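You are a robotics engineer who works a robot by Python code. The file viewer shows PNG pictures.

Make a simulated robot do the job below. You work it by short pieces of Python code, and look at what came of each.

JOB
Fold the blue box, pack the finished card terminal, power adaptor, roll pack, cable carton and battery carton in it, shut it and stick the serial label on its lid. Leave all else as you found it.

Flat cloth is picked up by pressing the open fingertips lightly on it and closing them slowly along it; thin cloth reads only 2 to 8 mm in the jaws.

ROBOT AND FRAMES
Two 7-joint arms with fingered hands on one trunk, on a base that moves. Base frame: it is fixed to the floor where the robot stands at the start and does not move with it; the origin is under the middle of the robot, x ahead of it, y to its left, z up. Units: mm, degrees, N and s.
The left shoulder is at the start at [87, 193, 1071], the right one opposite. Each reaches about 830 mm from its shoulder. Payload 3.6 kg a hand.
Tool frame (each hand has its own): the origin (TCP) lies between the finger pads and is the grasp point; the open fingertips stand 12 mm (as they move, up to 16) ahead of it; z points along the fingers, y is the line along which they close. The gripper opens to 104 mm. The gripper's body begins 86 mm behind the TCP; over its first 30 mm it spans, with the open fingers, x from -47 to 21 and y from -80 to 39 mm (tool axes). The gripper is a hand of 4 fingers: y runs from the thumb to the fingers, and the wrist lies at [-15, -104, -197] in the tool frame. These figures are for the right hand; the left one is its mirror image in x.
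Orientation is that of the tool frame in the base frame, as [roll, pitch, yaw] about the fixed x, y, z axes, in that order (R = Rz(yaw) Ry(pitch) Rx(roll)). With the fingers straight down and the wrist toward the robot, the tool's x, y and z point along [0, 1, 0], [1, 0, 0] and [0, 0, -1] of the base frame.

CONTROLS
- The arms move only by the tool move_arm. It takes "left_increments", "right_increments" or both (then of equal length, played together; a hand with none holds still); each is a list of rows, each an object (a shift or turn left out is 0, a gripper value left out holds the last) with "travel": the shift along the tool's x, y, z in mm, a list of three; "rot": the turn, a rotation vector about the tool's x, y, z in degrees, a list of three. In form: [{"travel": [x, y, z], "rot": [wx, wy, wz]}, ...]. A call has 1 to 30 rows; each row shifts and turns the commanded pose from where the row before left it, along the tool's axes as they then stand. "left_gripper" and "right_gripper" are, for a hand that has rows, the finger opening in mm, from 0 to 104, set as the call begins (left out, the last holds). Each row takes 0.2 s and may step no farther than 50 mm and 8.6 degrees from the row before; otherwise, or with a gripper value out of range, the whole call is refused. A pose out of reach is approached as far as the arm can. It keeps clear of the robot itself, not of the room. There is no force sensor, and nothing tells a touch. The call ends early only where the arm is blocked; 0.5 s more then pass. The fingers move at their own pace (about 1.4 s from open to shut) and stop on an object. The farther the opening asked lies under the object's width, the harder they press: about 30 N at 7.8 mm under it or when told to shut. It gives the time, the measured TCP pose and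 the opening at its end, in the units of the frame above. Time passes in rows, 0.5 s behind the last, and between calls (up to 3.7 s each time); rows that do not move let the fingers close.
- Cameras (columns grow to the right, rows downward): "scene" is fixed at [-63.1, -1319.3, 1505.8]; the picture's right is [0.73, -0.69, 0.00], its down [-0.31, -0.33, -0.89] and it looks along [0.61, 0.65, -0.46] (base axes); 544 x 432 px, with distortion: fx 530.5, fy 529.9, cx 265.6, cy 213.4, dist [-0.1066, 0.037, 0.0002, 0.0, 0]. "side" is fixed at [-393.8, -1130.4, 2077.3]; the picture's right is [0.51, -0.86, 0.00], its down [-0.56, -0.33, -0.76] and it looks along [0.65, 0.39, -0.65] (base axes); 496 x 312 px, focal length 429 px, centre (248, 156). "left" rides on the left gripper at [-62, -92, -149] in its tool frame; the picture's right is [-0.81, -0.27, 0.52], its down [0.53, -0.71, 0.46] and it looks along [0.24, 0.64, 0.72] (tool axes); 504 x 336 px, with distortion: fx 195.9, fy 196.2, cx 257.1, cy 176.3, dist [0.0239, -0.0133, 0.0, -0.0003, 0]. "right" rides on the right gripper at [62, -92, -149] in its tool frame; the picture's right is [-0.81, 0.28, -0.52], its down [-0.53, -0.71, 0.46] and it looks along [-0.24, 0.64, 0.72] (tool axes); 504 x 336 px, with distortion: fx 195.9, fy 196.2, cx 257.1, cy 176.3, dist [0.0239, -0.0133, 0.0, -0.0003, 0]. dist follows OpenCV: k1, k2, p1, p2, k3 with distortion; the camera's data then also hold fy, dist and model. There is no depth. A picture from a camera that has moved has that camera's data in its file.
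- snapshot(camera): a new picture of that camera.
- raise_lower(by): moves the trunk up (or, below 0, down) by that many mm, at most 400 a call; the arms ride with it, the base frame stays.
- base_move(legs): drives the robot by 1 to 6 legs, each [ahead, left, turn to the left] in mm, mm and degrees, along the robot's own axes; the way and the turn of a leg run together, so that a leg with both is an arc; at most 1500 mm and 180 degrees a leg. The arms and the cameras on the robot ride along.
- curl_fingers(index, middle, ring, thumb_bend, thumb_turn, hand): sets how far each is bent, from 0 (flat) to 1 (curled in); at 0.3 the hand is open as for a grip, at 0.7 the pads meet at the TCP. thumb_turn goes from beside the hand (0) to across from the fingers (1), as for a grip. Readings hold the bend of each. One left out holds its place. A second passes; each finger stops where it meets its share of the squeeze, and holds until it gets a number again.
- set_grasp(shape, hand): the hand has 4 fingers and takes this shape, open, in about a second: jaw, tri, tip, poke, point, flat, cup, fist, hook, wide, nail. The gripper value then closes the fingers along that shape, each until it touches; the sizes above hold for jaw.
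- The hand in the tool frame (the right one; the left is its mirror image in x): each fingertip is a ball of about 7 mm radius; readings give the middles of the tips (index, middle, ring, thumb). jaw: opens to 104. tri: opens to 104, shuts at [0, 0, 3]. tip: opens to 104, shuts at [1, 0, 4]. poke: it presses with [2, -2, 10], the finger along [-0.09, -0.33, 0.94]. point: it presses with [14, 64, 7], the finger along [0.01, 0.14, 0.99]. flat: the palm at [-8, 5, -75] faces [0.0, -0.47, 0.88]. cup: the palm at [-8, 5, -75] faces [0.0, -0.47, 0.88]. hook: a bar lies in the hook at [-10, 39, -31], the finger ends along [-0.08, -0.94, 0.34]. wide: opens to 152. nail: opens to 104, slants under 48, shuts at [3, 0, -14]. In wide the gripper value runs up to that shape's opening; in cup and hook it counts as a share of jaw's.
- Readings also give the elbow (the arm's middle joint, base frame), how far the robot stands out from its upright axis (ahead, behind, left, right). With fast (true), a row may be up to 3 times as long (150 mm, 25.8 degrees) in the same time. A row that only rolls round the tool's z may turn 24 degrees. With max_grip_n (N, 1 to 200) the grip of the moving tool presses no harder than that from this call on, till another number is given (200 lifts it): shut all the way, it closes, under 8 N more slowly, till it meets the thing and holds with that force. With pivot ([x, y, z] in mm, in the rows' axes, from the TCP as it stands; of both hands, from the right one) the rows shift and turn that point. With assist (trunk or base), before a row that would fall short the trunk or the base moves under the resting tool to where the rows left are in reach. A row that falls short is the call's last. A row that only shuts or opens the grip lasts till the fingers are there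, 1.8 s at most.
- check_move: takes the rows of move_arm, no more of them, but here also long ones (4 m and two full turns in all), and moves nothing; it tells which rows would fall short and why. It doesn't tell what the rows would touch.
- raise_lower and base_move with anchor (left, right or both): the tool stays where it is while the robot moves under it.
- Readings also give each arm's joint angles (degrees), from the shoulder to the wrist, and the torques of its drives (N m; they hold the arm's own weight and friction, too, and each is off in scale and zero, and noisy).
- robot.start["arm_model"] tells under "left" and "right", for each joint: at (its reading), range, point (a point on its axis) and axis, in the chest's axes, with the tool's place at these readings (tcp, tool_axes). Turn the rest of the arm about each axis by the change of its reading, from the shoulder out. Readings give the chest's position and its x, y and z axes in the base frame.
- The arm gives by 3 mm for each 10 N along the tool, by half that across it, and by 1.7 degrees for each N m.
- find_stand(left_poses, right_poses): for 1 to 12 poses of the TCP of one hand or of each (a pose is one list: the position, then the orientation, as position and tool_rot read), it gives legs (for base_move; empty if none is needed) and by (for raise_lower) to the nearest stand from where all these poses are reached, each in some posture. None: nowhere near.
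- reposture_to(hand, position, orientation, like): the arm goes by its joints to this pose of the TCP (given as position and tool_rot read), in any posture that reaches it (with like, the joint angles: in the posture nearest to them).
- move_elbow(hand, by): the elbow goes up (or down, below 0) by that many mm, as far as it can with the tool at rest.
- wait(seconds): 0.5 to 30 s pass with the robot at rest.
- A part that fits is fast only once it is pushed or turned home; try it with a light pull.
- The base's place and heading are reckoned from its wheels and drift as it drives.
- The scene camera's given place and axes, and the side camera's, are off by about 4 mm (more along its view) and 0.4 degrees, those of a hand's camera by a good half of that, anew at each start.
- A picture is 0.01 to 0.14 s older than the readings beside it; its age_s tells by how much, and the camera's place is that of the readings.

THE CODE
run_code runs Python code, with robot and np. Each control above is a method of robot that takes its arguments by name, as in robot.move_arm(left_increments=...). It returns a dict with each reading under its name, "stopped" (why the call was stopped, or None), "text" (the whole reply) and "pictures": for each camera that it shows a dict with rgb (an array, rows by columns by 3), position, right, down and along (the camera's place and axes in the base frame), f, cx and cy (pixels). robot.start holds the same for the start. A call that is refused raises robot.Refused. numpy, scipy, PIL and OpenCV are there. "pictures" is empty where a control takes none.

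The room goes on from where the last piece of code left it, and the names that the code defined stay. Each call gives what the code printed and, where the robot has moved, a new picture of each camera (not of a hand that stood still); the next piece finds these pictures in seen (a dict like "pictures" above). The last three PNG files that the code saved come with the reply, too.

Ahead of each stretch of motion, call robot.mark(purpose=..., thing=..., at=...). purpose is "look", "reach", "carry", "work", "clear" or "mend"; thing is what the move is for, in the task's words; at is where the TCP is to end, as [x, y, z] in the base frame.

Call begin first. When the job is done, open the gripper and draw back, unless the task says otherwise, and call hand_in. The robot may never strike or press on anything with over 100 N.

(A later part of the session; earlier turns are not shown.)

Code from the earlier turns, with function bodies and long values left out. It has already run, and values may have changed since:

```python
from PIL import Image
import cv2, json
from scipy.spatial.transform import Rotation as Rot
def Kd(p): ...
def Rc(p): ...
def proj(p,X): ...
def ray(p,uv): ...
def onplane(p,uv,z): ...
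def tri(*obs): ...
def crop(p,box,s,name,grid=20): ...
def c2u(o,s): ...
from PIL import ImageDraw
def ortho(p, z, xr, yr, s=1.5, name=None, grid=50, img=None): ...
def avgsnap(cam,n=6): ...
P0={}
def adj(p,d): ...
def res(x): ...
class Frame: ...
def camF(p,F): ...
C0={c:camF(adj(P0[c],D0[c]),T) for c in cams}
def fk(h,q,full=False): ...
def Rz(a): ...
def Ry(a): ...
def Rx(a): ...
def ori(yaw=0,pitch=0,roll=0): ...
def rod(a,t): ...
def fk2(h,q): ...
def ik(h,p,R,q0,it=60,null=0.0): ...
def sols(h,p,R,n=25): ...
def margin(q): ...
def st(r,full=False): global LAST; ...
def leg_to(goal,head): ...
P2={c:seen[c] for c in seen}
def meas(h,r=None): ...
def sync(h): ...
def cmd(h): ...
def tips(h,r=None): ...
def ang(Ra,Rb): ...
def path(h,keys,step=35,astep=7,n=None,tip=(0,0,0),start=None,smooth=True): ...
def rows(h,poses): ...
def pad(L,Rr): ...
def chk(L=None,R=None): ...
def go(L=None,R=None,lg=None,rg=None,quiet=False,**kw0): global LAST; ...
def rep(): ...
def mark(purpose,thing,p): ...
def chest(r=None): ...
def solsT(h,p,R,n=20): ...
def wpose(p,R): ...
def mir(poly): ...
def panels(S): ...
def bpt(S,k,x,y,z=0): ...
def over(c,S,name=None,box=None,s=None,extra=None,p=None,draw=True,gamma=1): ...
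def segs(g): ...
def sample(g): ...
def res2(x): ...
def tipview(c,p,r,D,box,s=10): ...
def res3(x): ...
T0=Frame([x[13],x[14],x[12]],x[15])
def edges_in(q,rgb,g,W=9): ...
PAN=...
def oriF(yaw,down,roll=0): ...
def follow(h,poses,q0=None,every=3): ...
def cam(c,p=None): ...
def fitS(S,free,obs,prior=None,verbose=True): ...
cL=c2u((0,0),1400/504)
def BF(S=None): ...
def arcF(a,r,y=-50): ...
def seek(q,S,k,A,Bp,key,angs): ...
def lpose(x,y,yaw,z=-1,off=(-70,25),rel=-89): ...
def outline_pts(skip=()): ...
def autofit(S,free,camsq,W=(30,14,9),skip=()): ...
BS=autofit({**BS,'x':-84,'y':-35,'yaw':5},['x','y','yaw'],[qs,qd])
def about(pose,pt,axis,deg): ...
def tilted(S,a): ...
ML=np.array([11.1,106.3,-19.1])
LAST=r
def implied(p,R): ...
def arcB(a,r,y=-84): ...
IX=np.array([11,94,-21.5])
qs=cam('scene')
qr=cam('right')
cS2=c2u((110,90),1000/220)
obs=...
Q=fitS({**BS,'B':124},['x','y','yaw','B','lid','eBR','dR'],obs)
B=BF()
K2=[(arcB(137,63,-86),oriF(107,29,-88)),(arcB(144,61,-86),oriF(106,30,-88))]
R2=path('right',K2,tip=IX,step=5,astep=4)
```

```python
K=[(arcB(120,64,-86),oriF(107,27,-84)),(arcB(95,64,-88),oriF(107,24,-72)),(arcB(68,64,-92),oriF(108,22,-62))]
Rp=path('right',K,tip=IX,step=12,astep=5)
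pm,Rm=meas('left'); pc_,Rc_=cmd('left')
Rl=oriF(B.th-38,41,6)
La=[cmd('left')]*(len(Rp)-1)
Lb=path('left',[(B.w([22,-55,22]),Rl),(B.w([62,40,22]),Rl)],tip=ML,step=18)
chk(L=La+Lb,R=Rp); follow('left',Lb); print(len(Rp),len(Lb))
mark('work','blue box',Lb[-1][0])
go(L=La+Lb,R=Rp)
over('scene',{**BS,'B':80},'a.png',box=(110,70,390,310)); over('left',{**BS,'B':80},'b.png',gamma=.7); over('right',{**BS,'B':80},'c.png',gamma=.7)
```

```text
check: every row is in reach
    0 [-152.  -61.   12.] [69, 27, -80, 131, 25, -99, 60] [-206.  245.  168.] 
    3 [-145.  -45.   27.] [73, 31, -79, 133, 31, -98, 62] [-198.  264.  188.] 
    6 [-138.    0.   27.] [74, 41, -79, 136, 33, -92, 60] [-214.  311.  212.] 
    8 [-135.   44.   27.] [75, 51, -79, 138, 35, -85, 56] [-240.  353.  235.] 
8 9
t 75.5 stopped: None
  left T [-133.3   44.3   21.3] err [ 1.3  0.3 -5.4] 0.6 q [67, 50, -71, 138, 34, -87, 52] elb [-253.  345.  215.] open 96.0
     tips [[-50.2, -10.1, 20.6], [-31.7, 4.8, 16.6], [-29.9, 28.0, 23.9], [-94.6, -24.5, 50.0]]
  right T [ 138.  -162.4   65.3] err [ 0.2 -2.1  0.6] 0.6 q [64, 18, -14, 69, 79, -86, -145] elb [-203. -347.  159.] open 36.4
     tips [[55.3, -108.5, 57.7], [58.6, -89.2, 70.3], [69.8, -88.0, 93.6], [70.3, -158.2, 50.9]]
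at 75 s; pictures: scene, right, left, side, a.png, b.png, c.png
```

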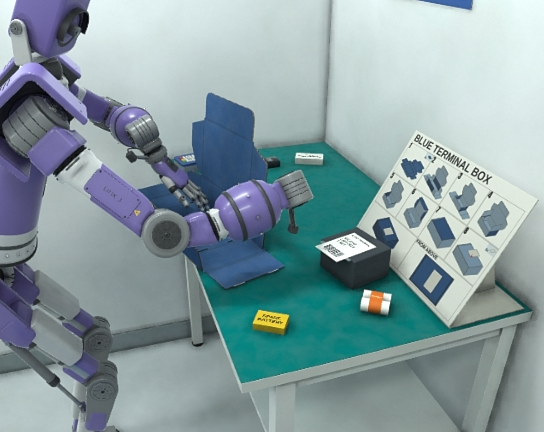

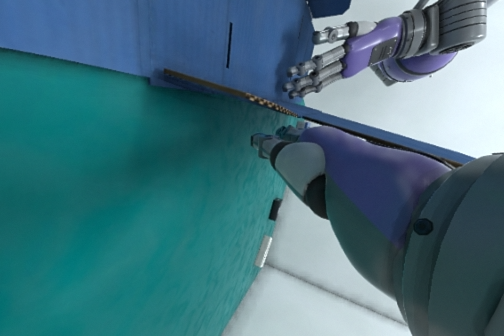

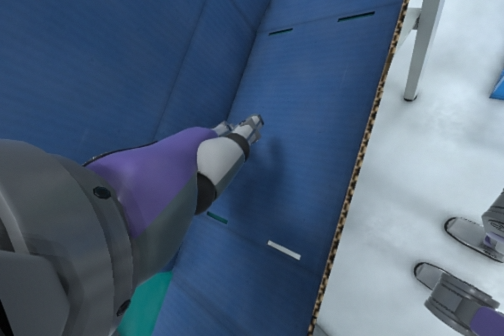

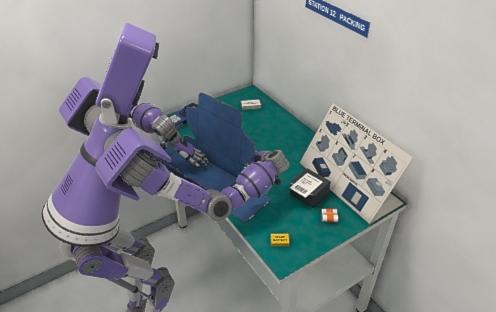

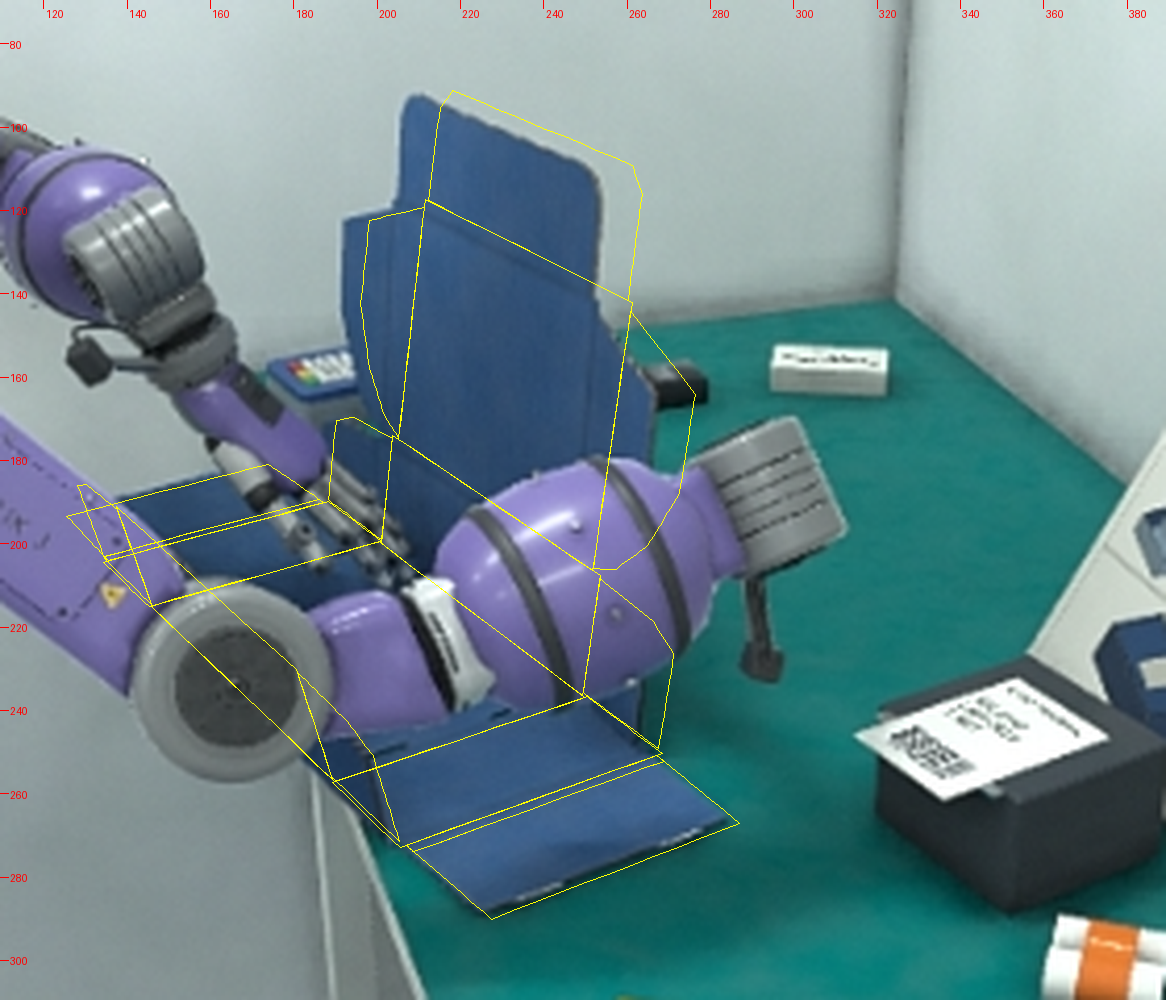

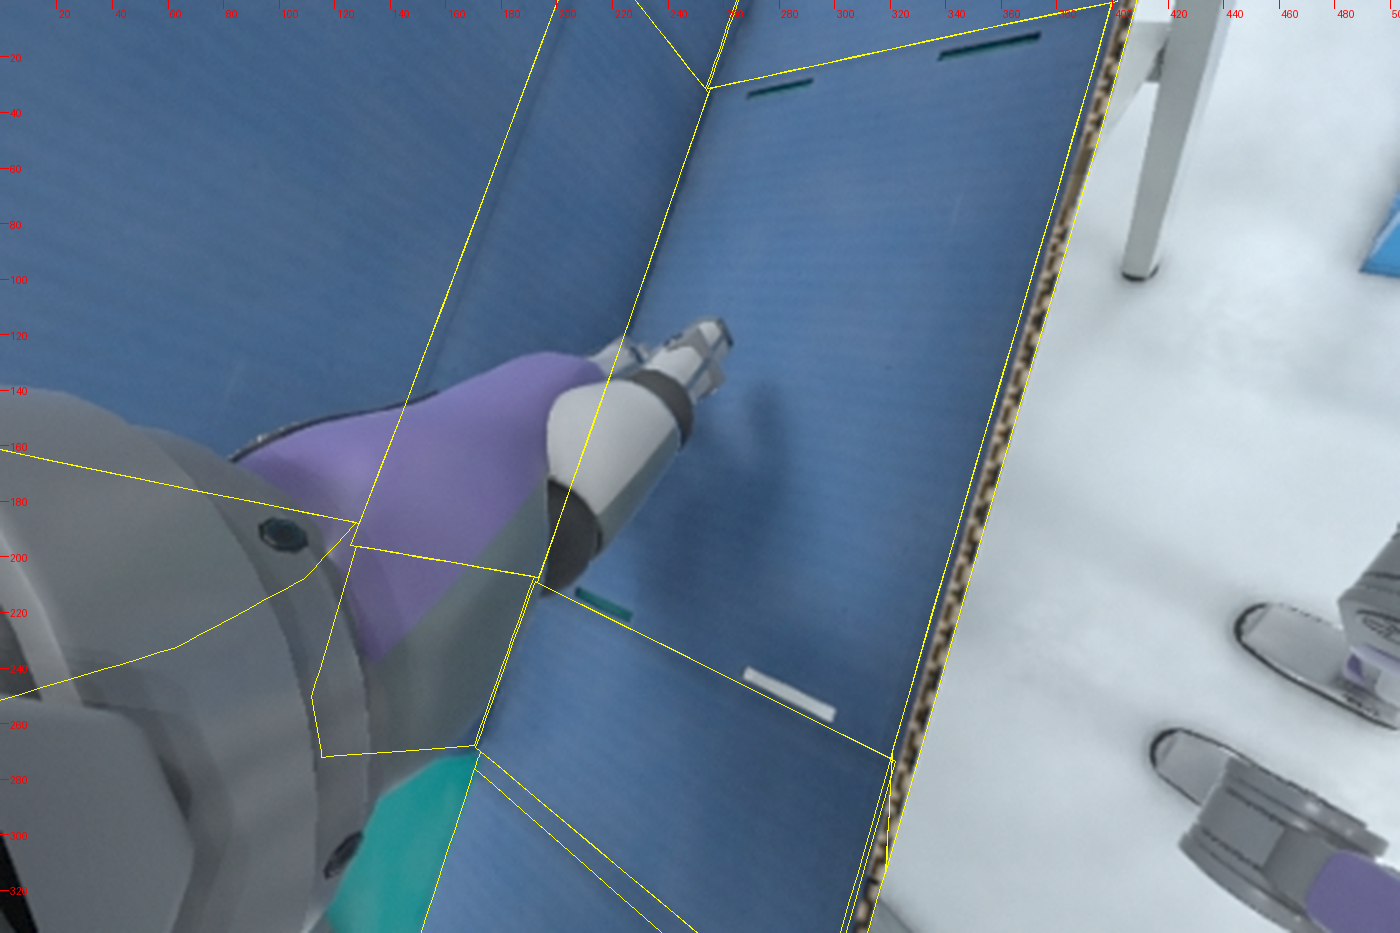

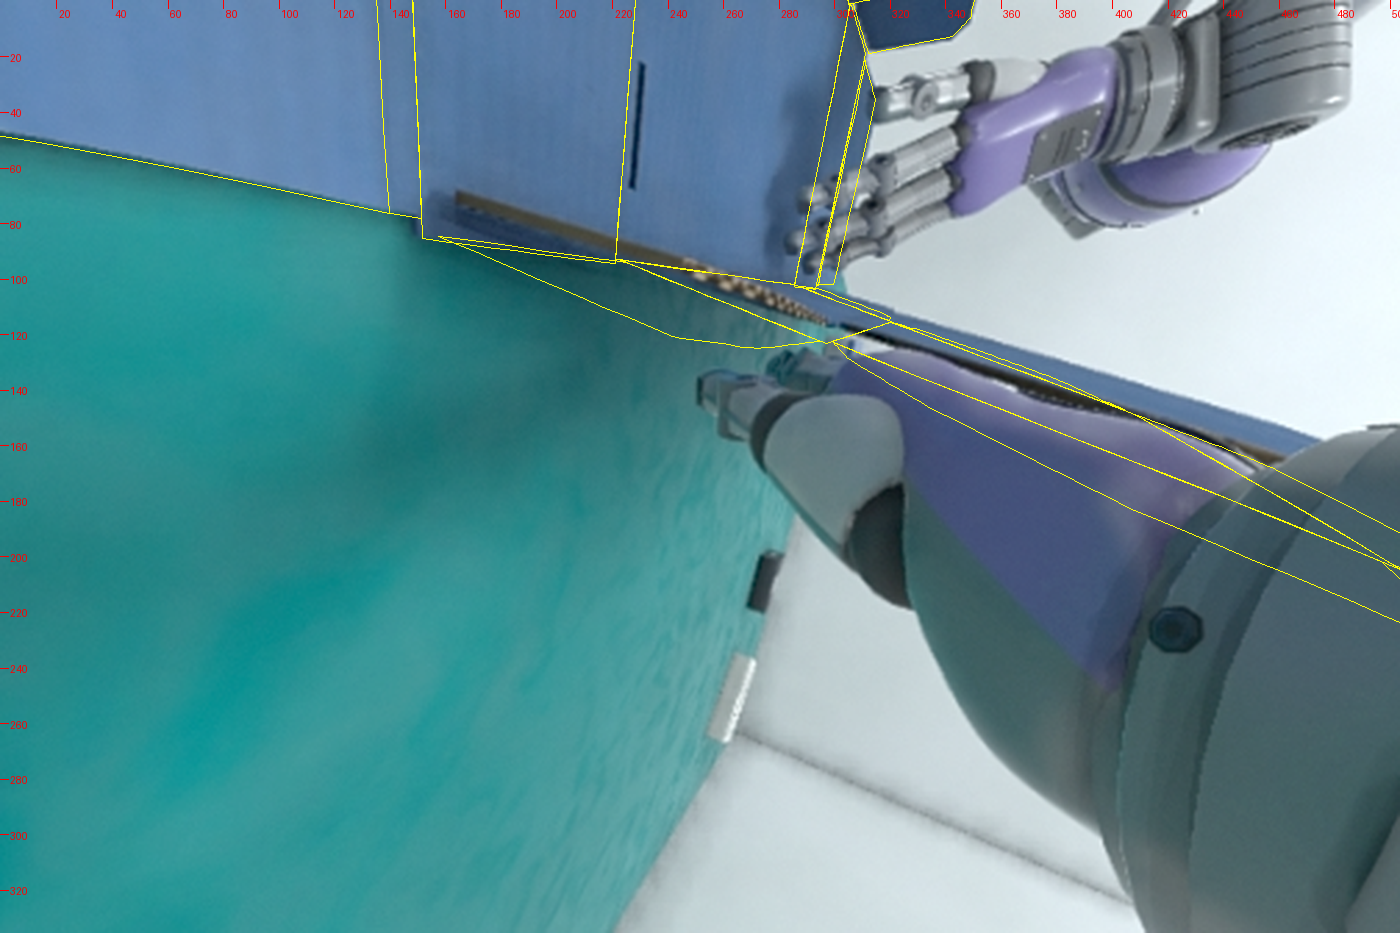

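```python
sync('left')
qs=cam('scene'); qr=cam('right'); ql=cam('left'); cS3=c2u((110,70),1000/240)
def slots(q,L_):
    return [(q,'base',xy,cL(*uv)) for xy,uv in L_]
obs=slots(ql,[((62.5,-126.8),(748,96)),((29,-126.8),(812,81)),((-29,-126.8),(939,56)),((-62.5,-126.8),(1040,36)),((62.5,126.8),(576,592)),((29,126.8),(632,618)),((-29,126.8),(745,673)),((-62.5,126.8),(834,715))])+[(ql,'F',((-167,-100),(-167,100)),cL(1090,115)),(ql,'F',((-167,-100),(-167,100)),cL(905,750)),(ql,'B',((167,-100),(167,100)),cL(500,170)),
(qr,'eBR',(89,-212),cL(457,197)),(qr,'eBR',(150,-212),cL(683,266)),(qr,'base',(62.5,-126.8),cL(633,189)),(qr,'base',(29,-126.8),cL(642,62)),(qs,'tuck',(408,108),cS3(412,97)),(qs,'tuck',(408,-108),cS3(594,168)),(qs,'IR',(-81,-300.4),cS3(480,911))]
BS=fitS({**BS,'B':86},['x','y','yaw','B','lid','eBR','F'],obs); B=BF()
print(B.l(tips('left')),B.l(tips('right')))
```

```text
{'yaw': 14.9, 'F': 81.7, 'x': -86.1, 'y': -48.1, 'B': 84.8, 'lid': -0.7, 'eBR': 4.3} res [-0.1, -0.5, -0.9, 0.4, 0.8, -0.3, -1.6, 0.1, 0.5, 0.3, -0.5, 0.1, 0.3, 0.2, -1.1, -0.1, -0.2, 0.1, 1.1, -3.0, -0.2, 3.6, 0.3, 0.6, -3.3, 0.9, 0.1, -0.4, -0.4, 0.4, 1.6, 1.6, 1.8]
[[44.4 27.5 20.6]
 [66.2 37.2 16.6]
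 [73.9 59.1 23.9]
 [-2.2 25.  50. ]] [[ 121.1  -94.8   57.7]
 [ 129.2  -76.9   70.3]
 [ 140.4  -78.7   93.6]
 [ 122.9 -146.6   50.9]]
at 75 s; pictures: none, as the robot has not moved
```

```python
def carry(pose,Fa,Fb,d=(0,0,0)):
    p,R=pose; return (Fb.w(Fa.l(p)+np.array(d,float)),Fb.R@Fa.R.T@R)
F1=Frame([-78,-48,0],-1.5)
def mixF(Fa,Fb,t): return Frame(Fa.o+(Fb.o-Fa.o)*t,Fa.th+(Fb.th-Fa.th)*t)
L=[carry(cmd('left'),B,mixF(B,F1,t),(6*min(1,t*4+.5),0,0)) for t in np.linspace(0,1,11)]
Rp=[carry(cmd('right'),B,mixF(B,F1,t),(-5*min(1,t*4+.5),0,0)) for t in np.linspace(0,1,11)]
chk(L=L,R=Rp)
mark('work','blue box',L[-1][0])
go(L=L,R=Rp)
S1={**BS,'x':-78,'y':-48,'yaw':-1.5}
over('left',S1,'b.png',gamma=.7); over('scene',S1,'a.png',box=(110,70,390,310))
```

```text
check: every row is in reach
t 78.1 stopped: None
  left T [-92.1  53.8  20.6] err [-0.9  0.  -0.7] 0.6 q [73, 52, -71, 129, 46, -75, 29] elb [-242.  354.  235.] open 96.0
     tips [[-28.0, -22.0, 18.9], [-6.0, -13.0, 14.7], [3.8, 7.6, 22.3], [-74.4, -23.3, 48.7]]
  right T [ 100.6 -220.3   66. ] err [ 0.5 -1.6  1.3] 0.5 q [48, 23, -5, 91, 74, -79, -129] elb [-278. -376.  119.] open 36.4
     tips [[35.8, -145.9, 57.9], [44.2, -128.1, 70.4], [55.4, -129.9, 93.7], [36.6, -197.8, 51.5]]
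at 78 s; pictures: scene, right, left, side, b.png, a.png
```

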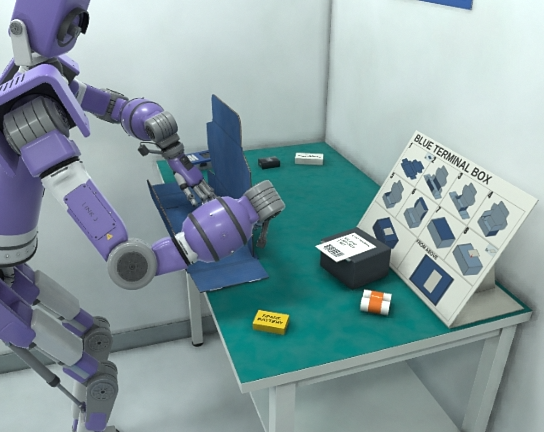

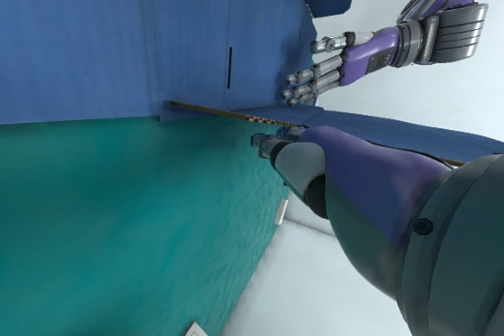

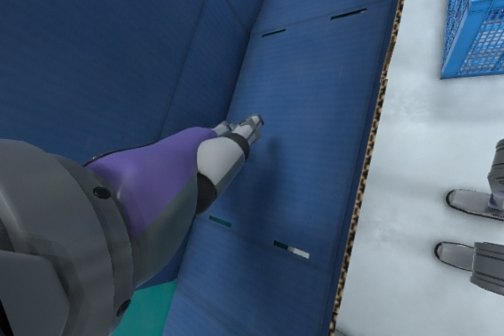

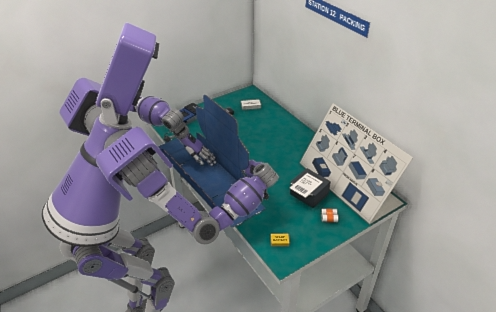

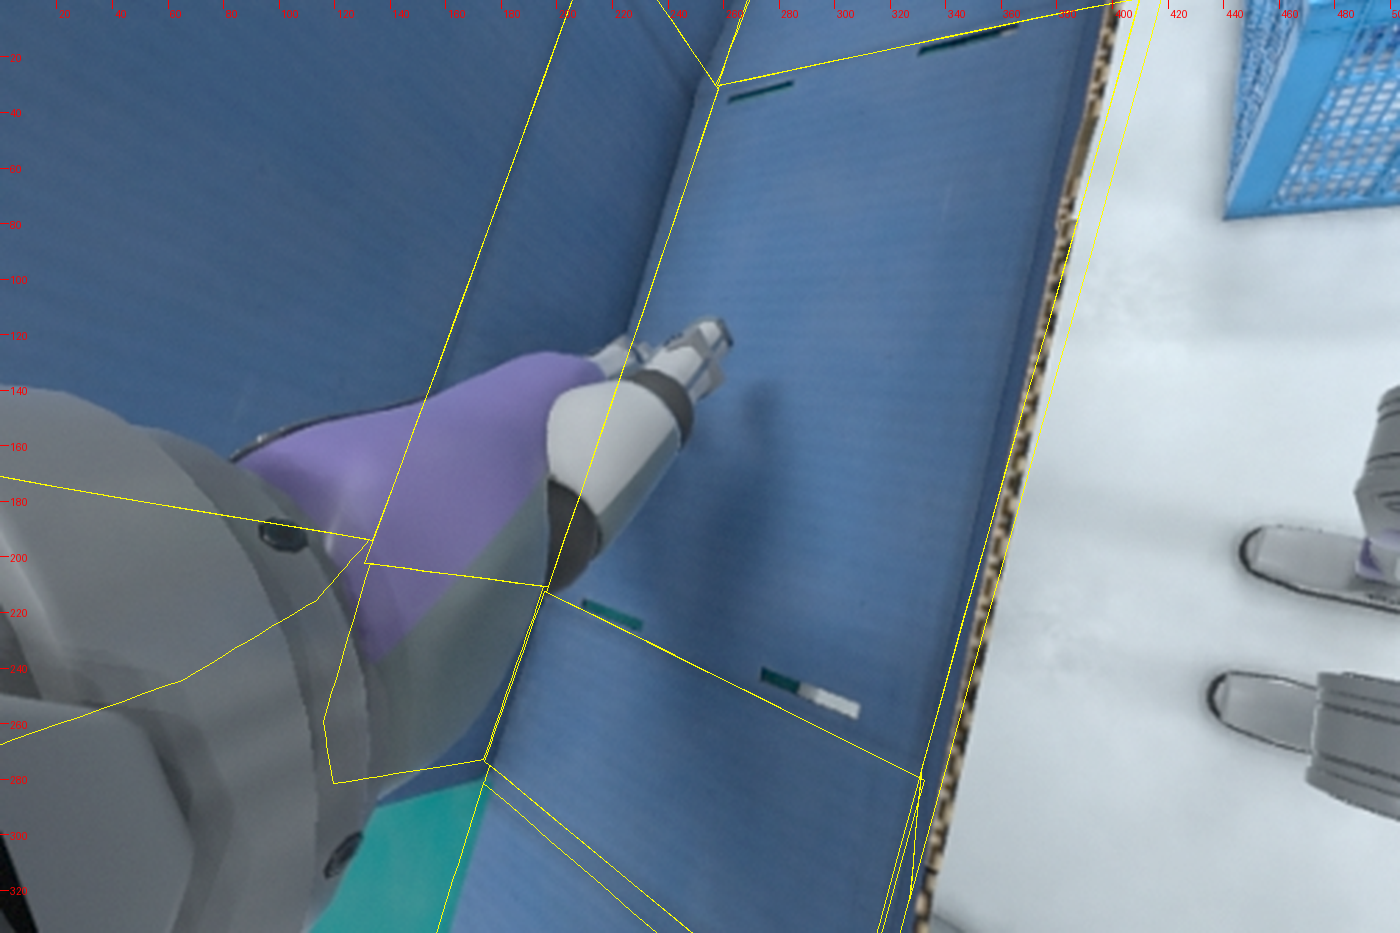

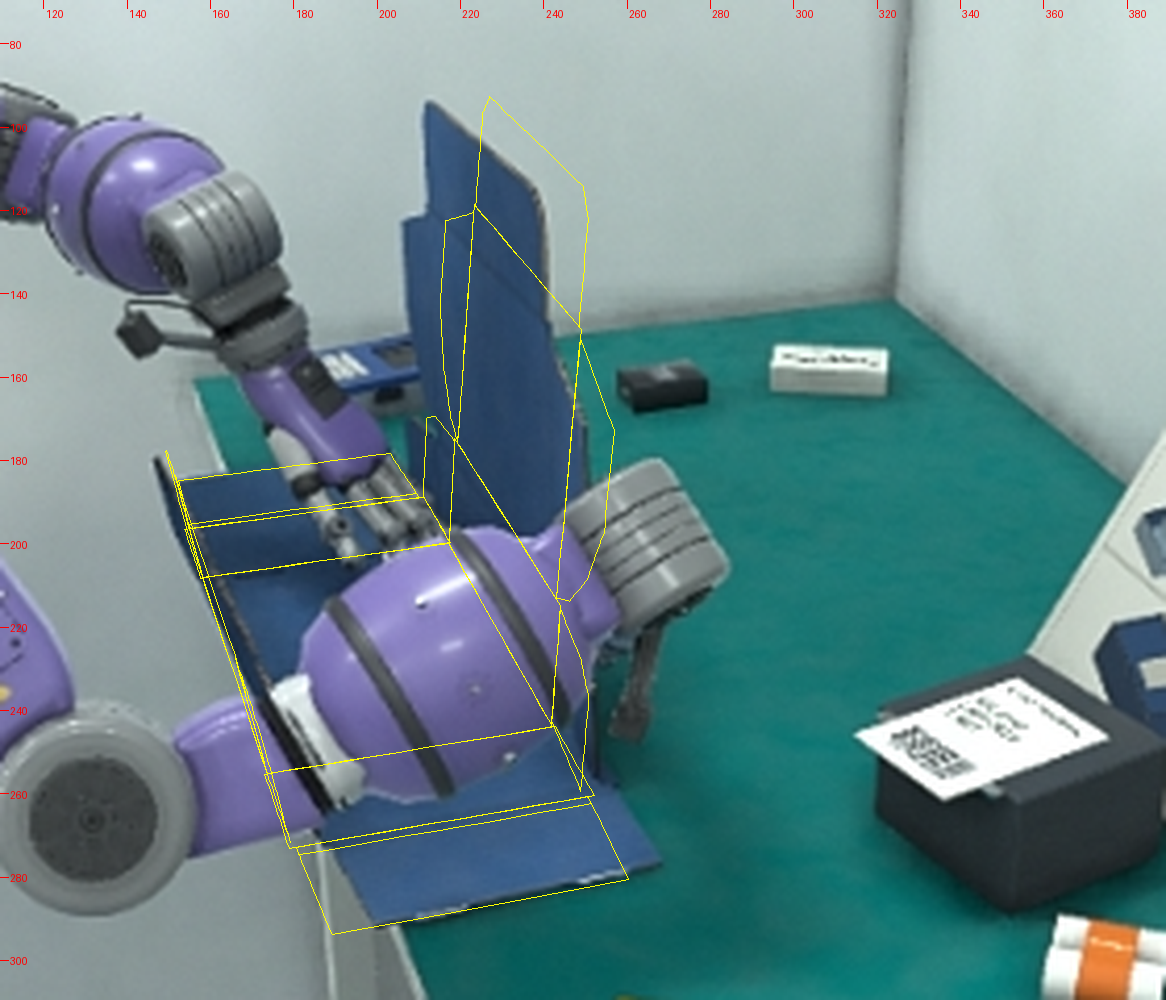

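```python
qs=cam('scene'); qr=cam('right'); ql=cam('left')
obs=slots(ql,[((62.5,-126.8),(729,100)),((29,-126.8),(793,83)),((-29,-126.8),(919,52)),((62.5,126.8),(582,603)),((29,126.8),(642,627)),((-29,126.8),(762,674)),((-62.5,126.8),(858,713))])+[(ql,'F',((-167,-100),(-167,100)),cL(1075,200)),(ql,'F',((-167,-100),(-167,100)),cL(945,800)),(ql,'B',((167,-100),(167,100)),cL(510,170)),(qs,'tuck',(408,108),cS3(429,103)),(qs,'tuck',(408,-108),cS3(538,192)),(qs,'IR',(-81,-300.4),cS3(375,923)),(qs,'IR',(81,-300.4),cS3(661,862))]
BS=fitS(S1,['x','y','yaw','B','lid','F'],obs); B=BF()
print(B.l(tips('left')),B.l(tips('right')))
for y in (-150,-190,-250,150,190): p=B.w([-88,y,0]); print(y,'overhang',(-121.7+.027*p[1])-p[0])
```

```text
{'yaw': 1.7, 'F': 80.8, 'x': -71.5, 'y': -47.8, 'B': 90.8, 'lid': 0.2, 'eBR': 4.3} res [0.8, 0.1, -0.1, 0.7, 1.2, 0.3, 0.7, 0.4, -0.4, -0.1, 0.5, 0.5, -1.6, -0.5, -0.1, 0.1, 0.0, -0.1, -0.4, 0.2, 0.8, 0.6, 1.8, 1.2, 1.2]
[[44.2 24.5 18.9]
 [66.5 32.9 14.7]
 [76.9 53.1 22.3]
 [-2.1 24.5 48.7]] [[ 104.4 -101.2   57.9]
 [ 113.3  -83.7   70.4]
 [ 124.4  -85.9   93.7]
 [ 103.6 -153.1   51.5]]
-150 overhang 27.90202664830946
-190 overhang 25.635852235976074
-250 overhang 22.236590617476025
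150 overhang 44.8983347408097
190 overhang 47.16450915314307
at 78 s; pictures: none, as the robot has not moved
```

```python
S0=robot.start; pR0=np.array(S0['right_position']); RR0=Rot.from_euler('xyz',S0['right_tool_rot'],degrees=True).as_matrix()
qs0=dict(C0['scene']); 
pl=T0.l(pR0); Rl0=T0.R.T@RR0
def sideview(q,rgb,p,R,x0,yr=(-180,130),zr=(-260,40),s=4,name='a.png'):
    ys=np.arange(yr[0],yr[1],1/s); zs=np.arange(zr[0],zr[1],1/s); Y,Z=np.meshgrid(ys,zs)
    uv=proj(q,np.c_[np.full(Y.size,x0),Y.ravel(),Z.ravel()]@R.T+p).astype(np.float32)
    im=Image.fromarray(cv2.remap(rgb,uv[:,0].reshape(Y.shape),uv[:,1].reshape(Y.shape),cv2.INTER_CUBIC)); d=ImageDraw.Draw(im)
    for y in range(yr[0],yr[1],20):
        d.text(((y-yr[0])*s,0),str(y),fill=(255,0,0))
        for z in range(zr[0],zr[1],20): c=((y-yr[0])*s,(z-zr[0])*s); d.line([c[0]-3,c[1],c[0]+3,c[1]],fill=(255,0,0)); d.line([c[0],c[1]-3,c[0],c[1]+3],fill=(255,0,0))
    for z in range(zr[0],zr[1],20): d.text((0,(z-zr[0])*s),str(z),fill=(255,0,0))
    im.save(name)
sideview(qs0,P0['scene']['rgb'],pl,Rl0,-11)
sideview(qs0,P2['scene']['rgb'],np.array([-102.6,-493.8,319.5]),ori(-0.3),-11,name='b.png')
```

```text
at 78 s; pictures: a.png, b.png
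```

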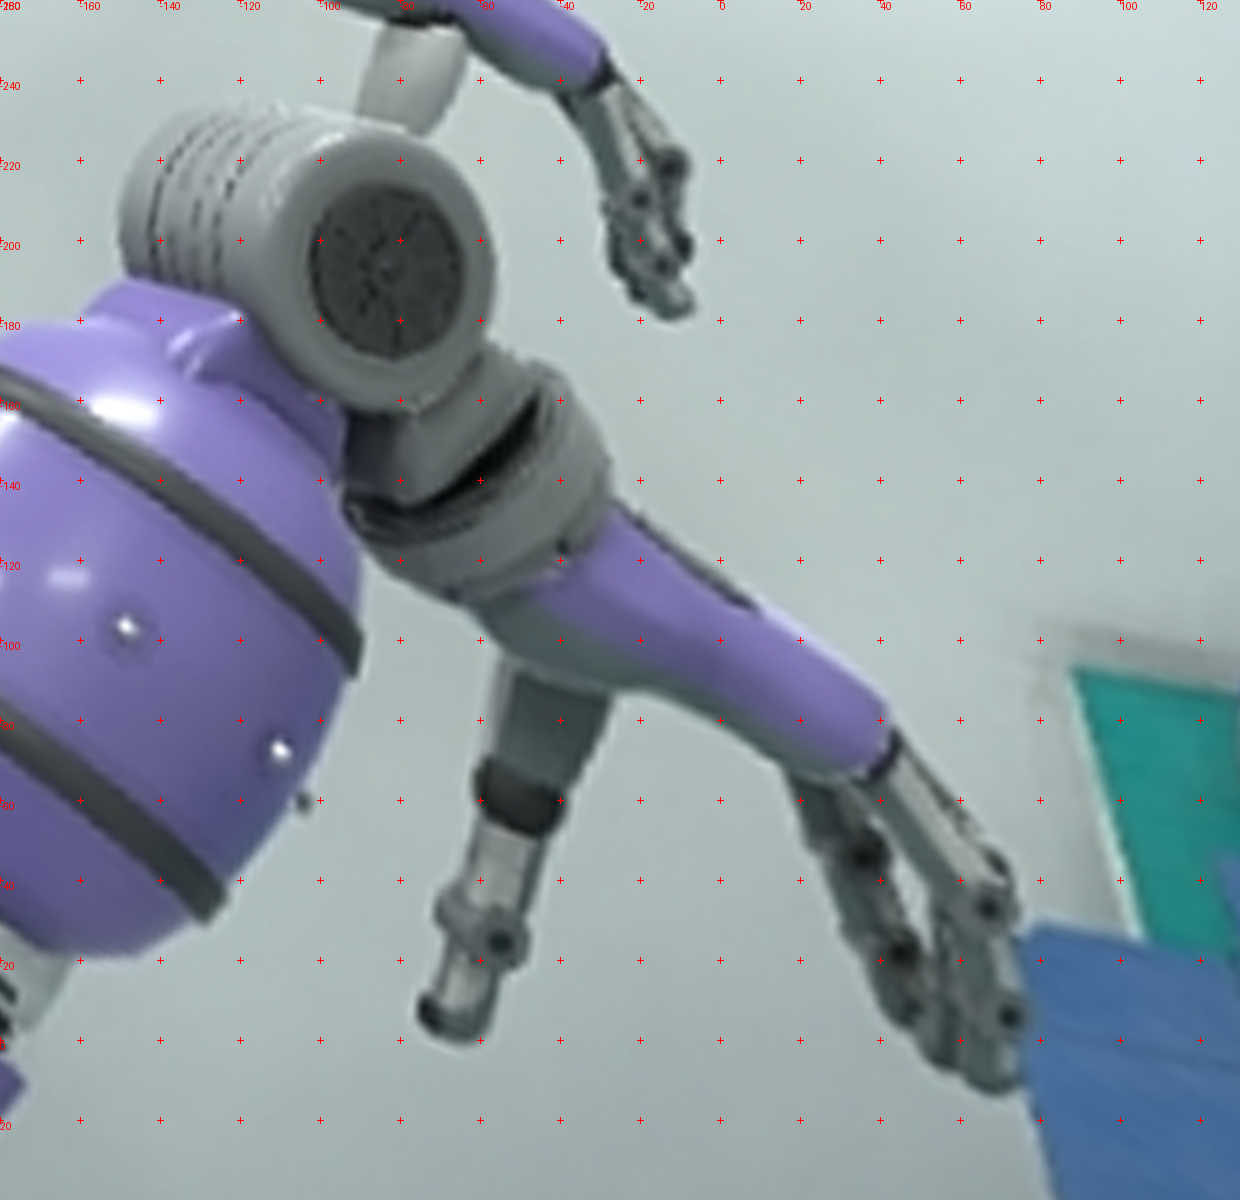

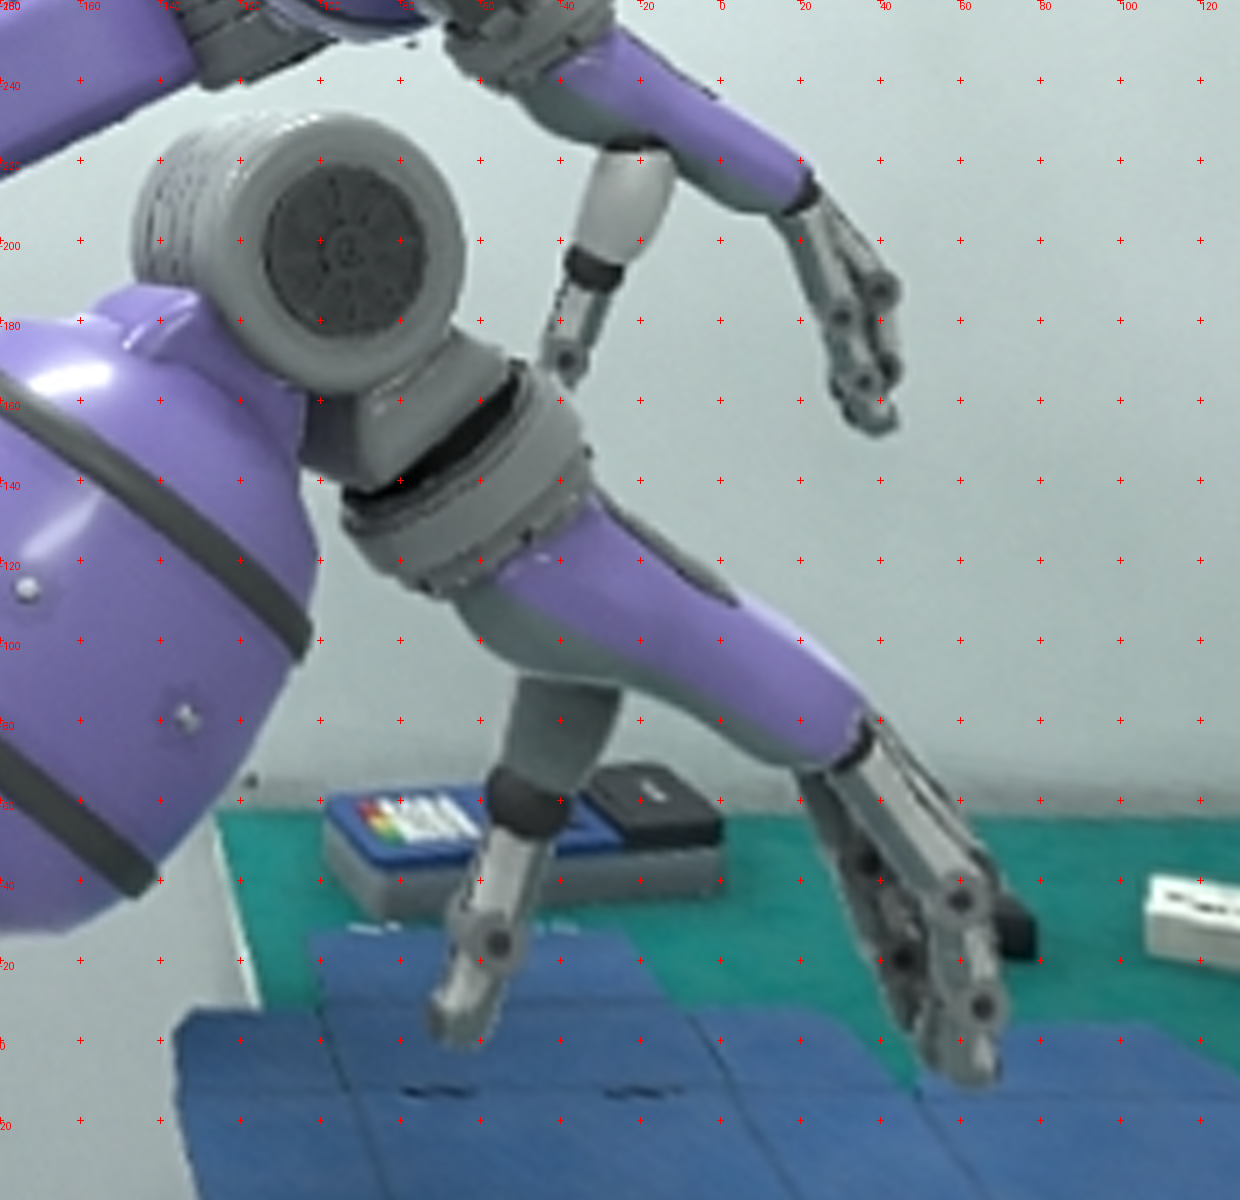

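```python
print(BS)
print(PAN)
rep()
```

```text
{'yaw': 1.7, 'F': 80.8, 'x': -71.5, 'y': -47.8, 'B': 90.8, 'lid': 0.2, 'eBR': 4.3}
{'base': (None, None, None, [(-86.5, -133), (-86.5, 133), (86.5, 133), (86.5, -133)]), 'F': ('base', (-86.5, 0), (0, 1), [(-86.5, -130.5), (-86.5, 130.5), (-167, 130.5), (-167, -130.5)]), 'B': ('base', (86.5, 0), (0, -1), [(86.5, -130.5), (86.5, 130.5), (167, 130.5), (167, -130.5)]), 'lid': ('B', (167, 0), (0, -1), [(167, -122), (167, 122), (335.5, 122), (335.5, -122)]), 'tuck': ('lid', (335.5, 0), (0, -1), [(335.5, -118), (335.5, 118), (398, 116.5), (412, 103), (412, -103), (398, -116.5)]), 'eFL': ('F', (0, 130.5), (1, 0), [(-89, 130.5), (-89, 212), (-150, 212), (-161, 188), (-165, 130.5)]), 'eBL': ('B', (0, 130.5), (1, 0), [(89, 130.5), (89, 212), (150, 212), (161, 188), (165, 130.5)]), 'dL': ('lid', (0, 122), (1, 0), [(168, 122), (177, 145), (203, 172), (243, 193.5), (303, 193.5), (330, 122)]), 'SL': ('base', (0, 133), (1, 0), [(-88, 133), (88, 133), (88, 214), (-88, 214)]), 'pL': ('SL', (0, 214), (1, 0), [(-84, 214), (84, 214), (84, 222), (-84, 222)]), 'IL': ('pL', (0, 222), (1, 0), [(-84, 222), (84, 222), (81, 300.4), (-81, 300.4)]), 'eFR': ('F', (0, -130.5), (-1, 0), [(-89, -130.5), (-89, -212), (-150, -212), (-161, -188), (-165, -130.5)]), 'eBR': ('B', (0, -130.5), (-1, 0), [(89, -130.5), (89, -212), (150, -212), (161, -188), (165, -130.5)]), 'dR': ('lid', (0, -122), (-1, 0), [(168, -122), (177, -145), (203, -172), (243, -193.5), (303, -193.5), (330, -122)]), 'SR': ('base', (0, -133), (-1, 0), [(-88, -133), (88, -133), (88, -214), (-88, -214)]), 'pR': ('SR', (0, -214), (-1, 0), [(-84, -214), (84, -214), (84, -222), (-84, -222)]), 'IR': ('pR', (0, -222), (-1, 0), [(-84, -222), (84, -222), (81, -300.4), (-81, -300.4)])}
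t 78.1 stopped: None
  left T [-92.1  53.8  20.6] err [-0.9  0.  -0.7] 0.6 q [73, 52, -71, 129, 46, -75, 29] elb [-242.  354.  235.] open 96.0
     tips [[-28.0, -22.0, 18.9], [-6.0, -13.0, 14.7], [3.8, 7.6, 22.3], [-74.4, -23.3, 48.7]]
  right T [ 100.6 -220.3   66. ] err [ 0.5 -1.6  1.3] 0.5 q [48, 23, -5, 91, 74, -79, -129] elb [-278. -376.  119.] open 36.4
     tips [[35.8, -145.9, 57.9], [44.2, -128.1, 70.4], [55.4, -129.9, 93.7], [36.6, -197.8, 51.5]]
at 78 s; pictures: none, as the robot has not moved
```

```python
a=over('scene',BS,box=(110,70,390,310),s=3)
b=over('side',BS,box=(130,40,370,240),s=3.6)
im=Image.new('RGB',(a.width+b.width,max(a.height,b.height))); im.paste(a,(0,0)); im.paste(b,(a.width,0)); im.save('a.png')
over('left',BS,'b.png',s=2.4,gamma=.8); over('right',BS,'c.png',s=2.4,gamma=.8)
```

```text
at 78 s; pictures: a.png, b.png, c.png
```

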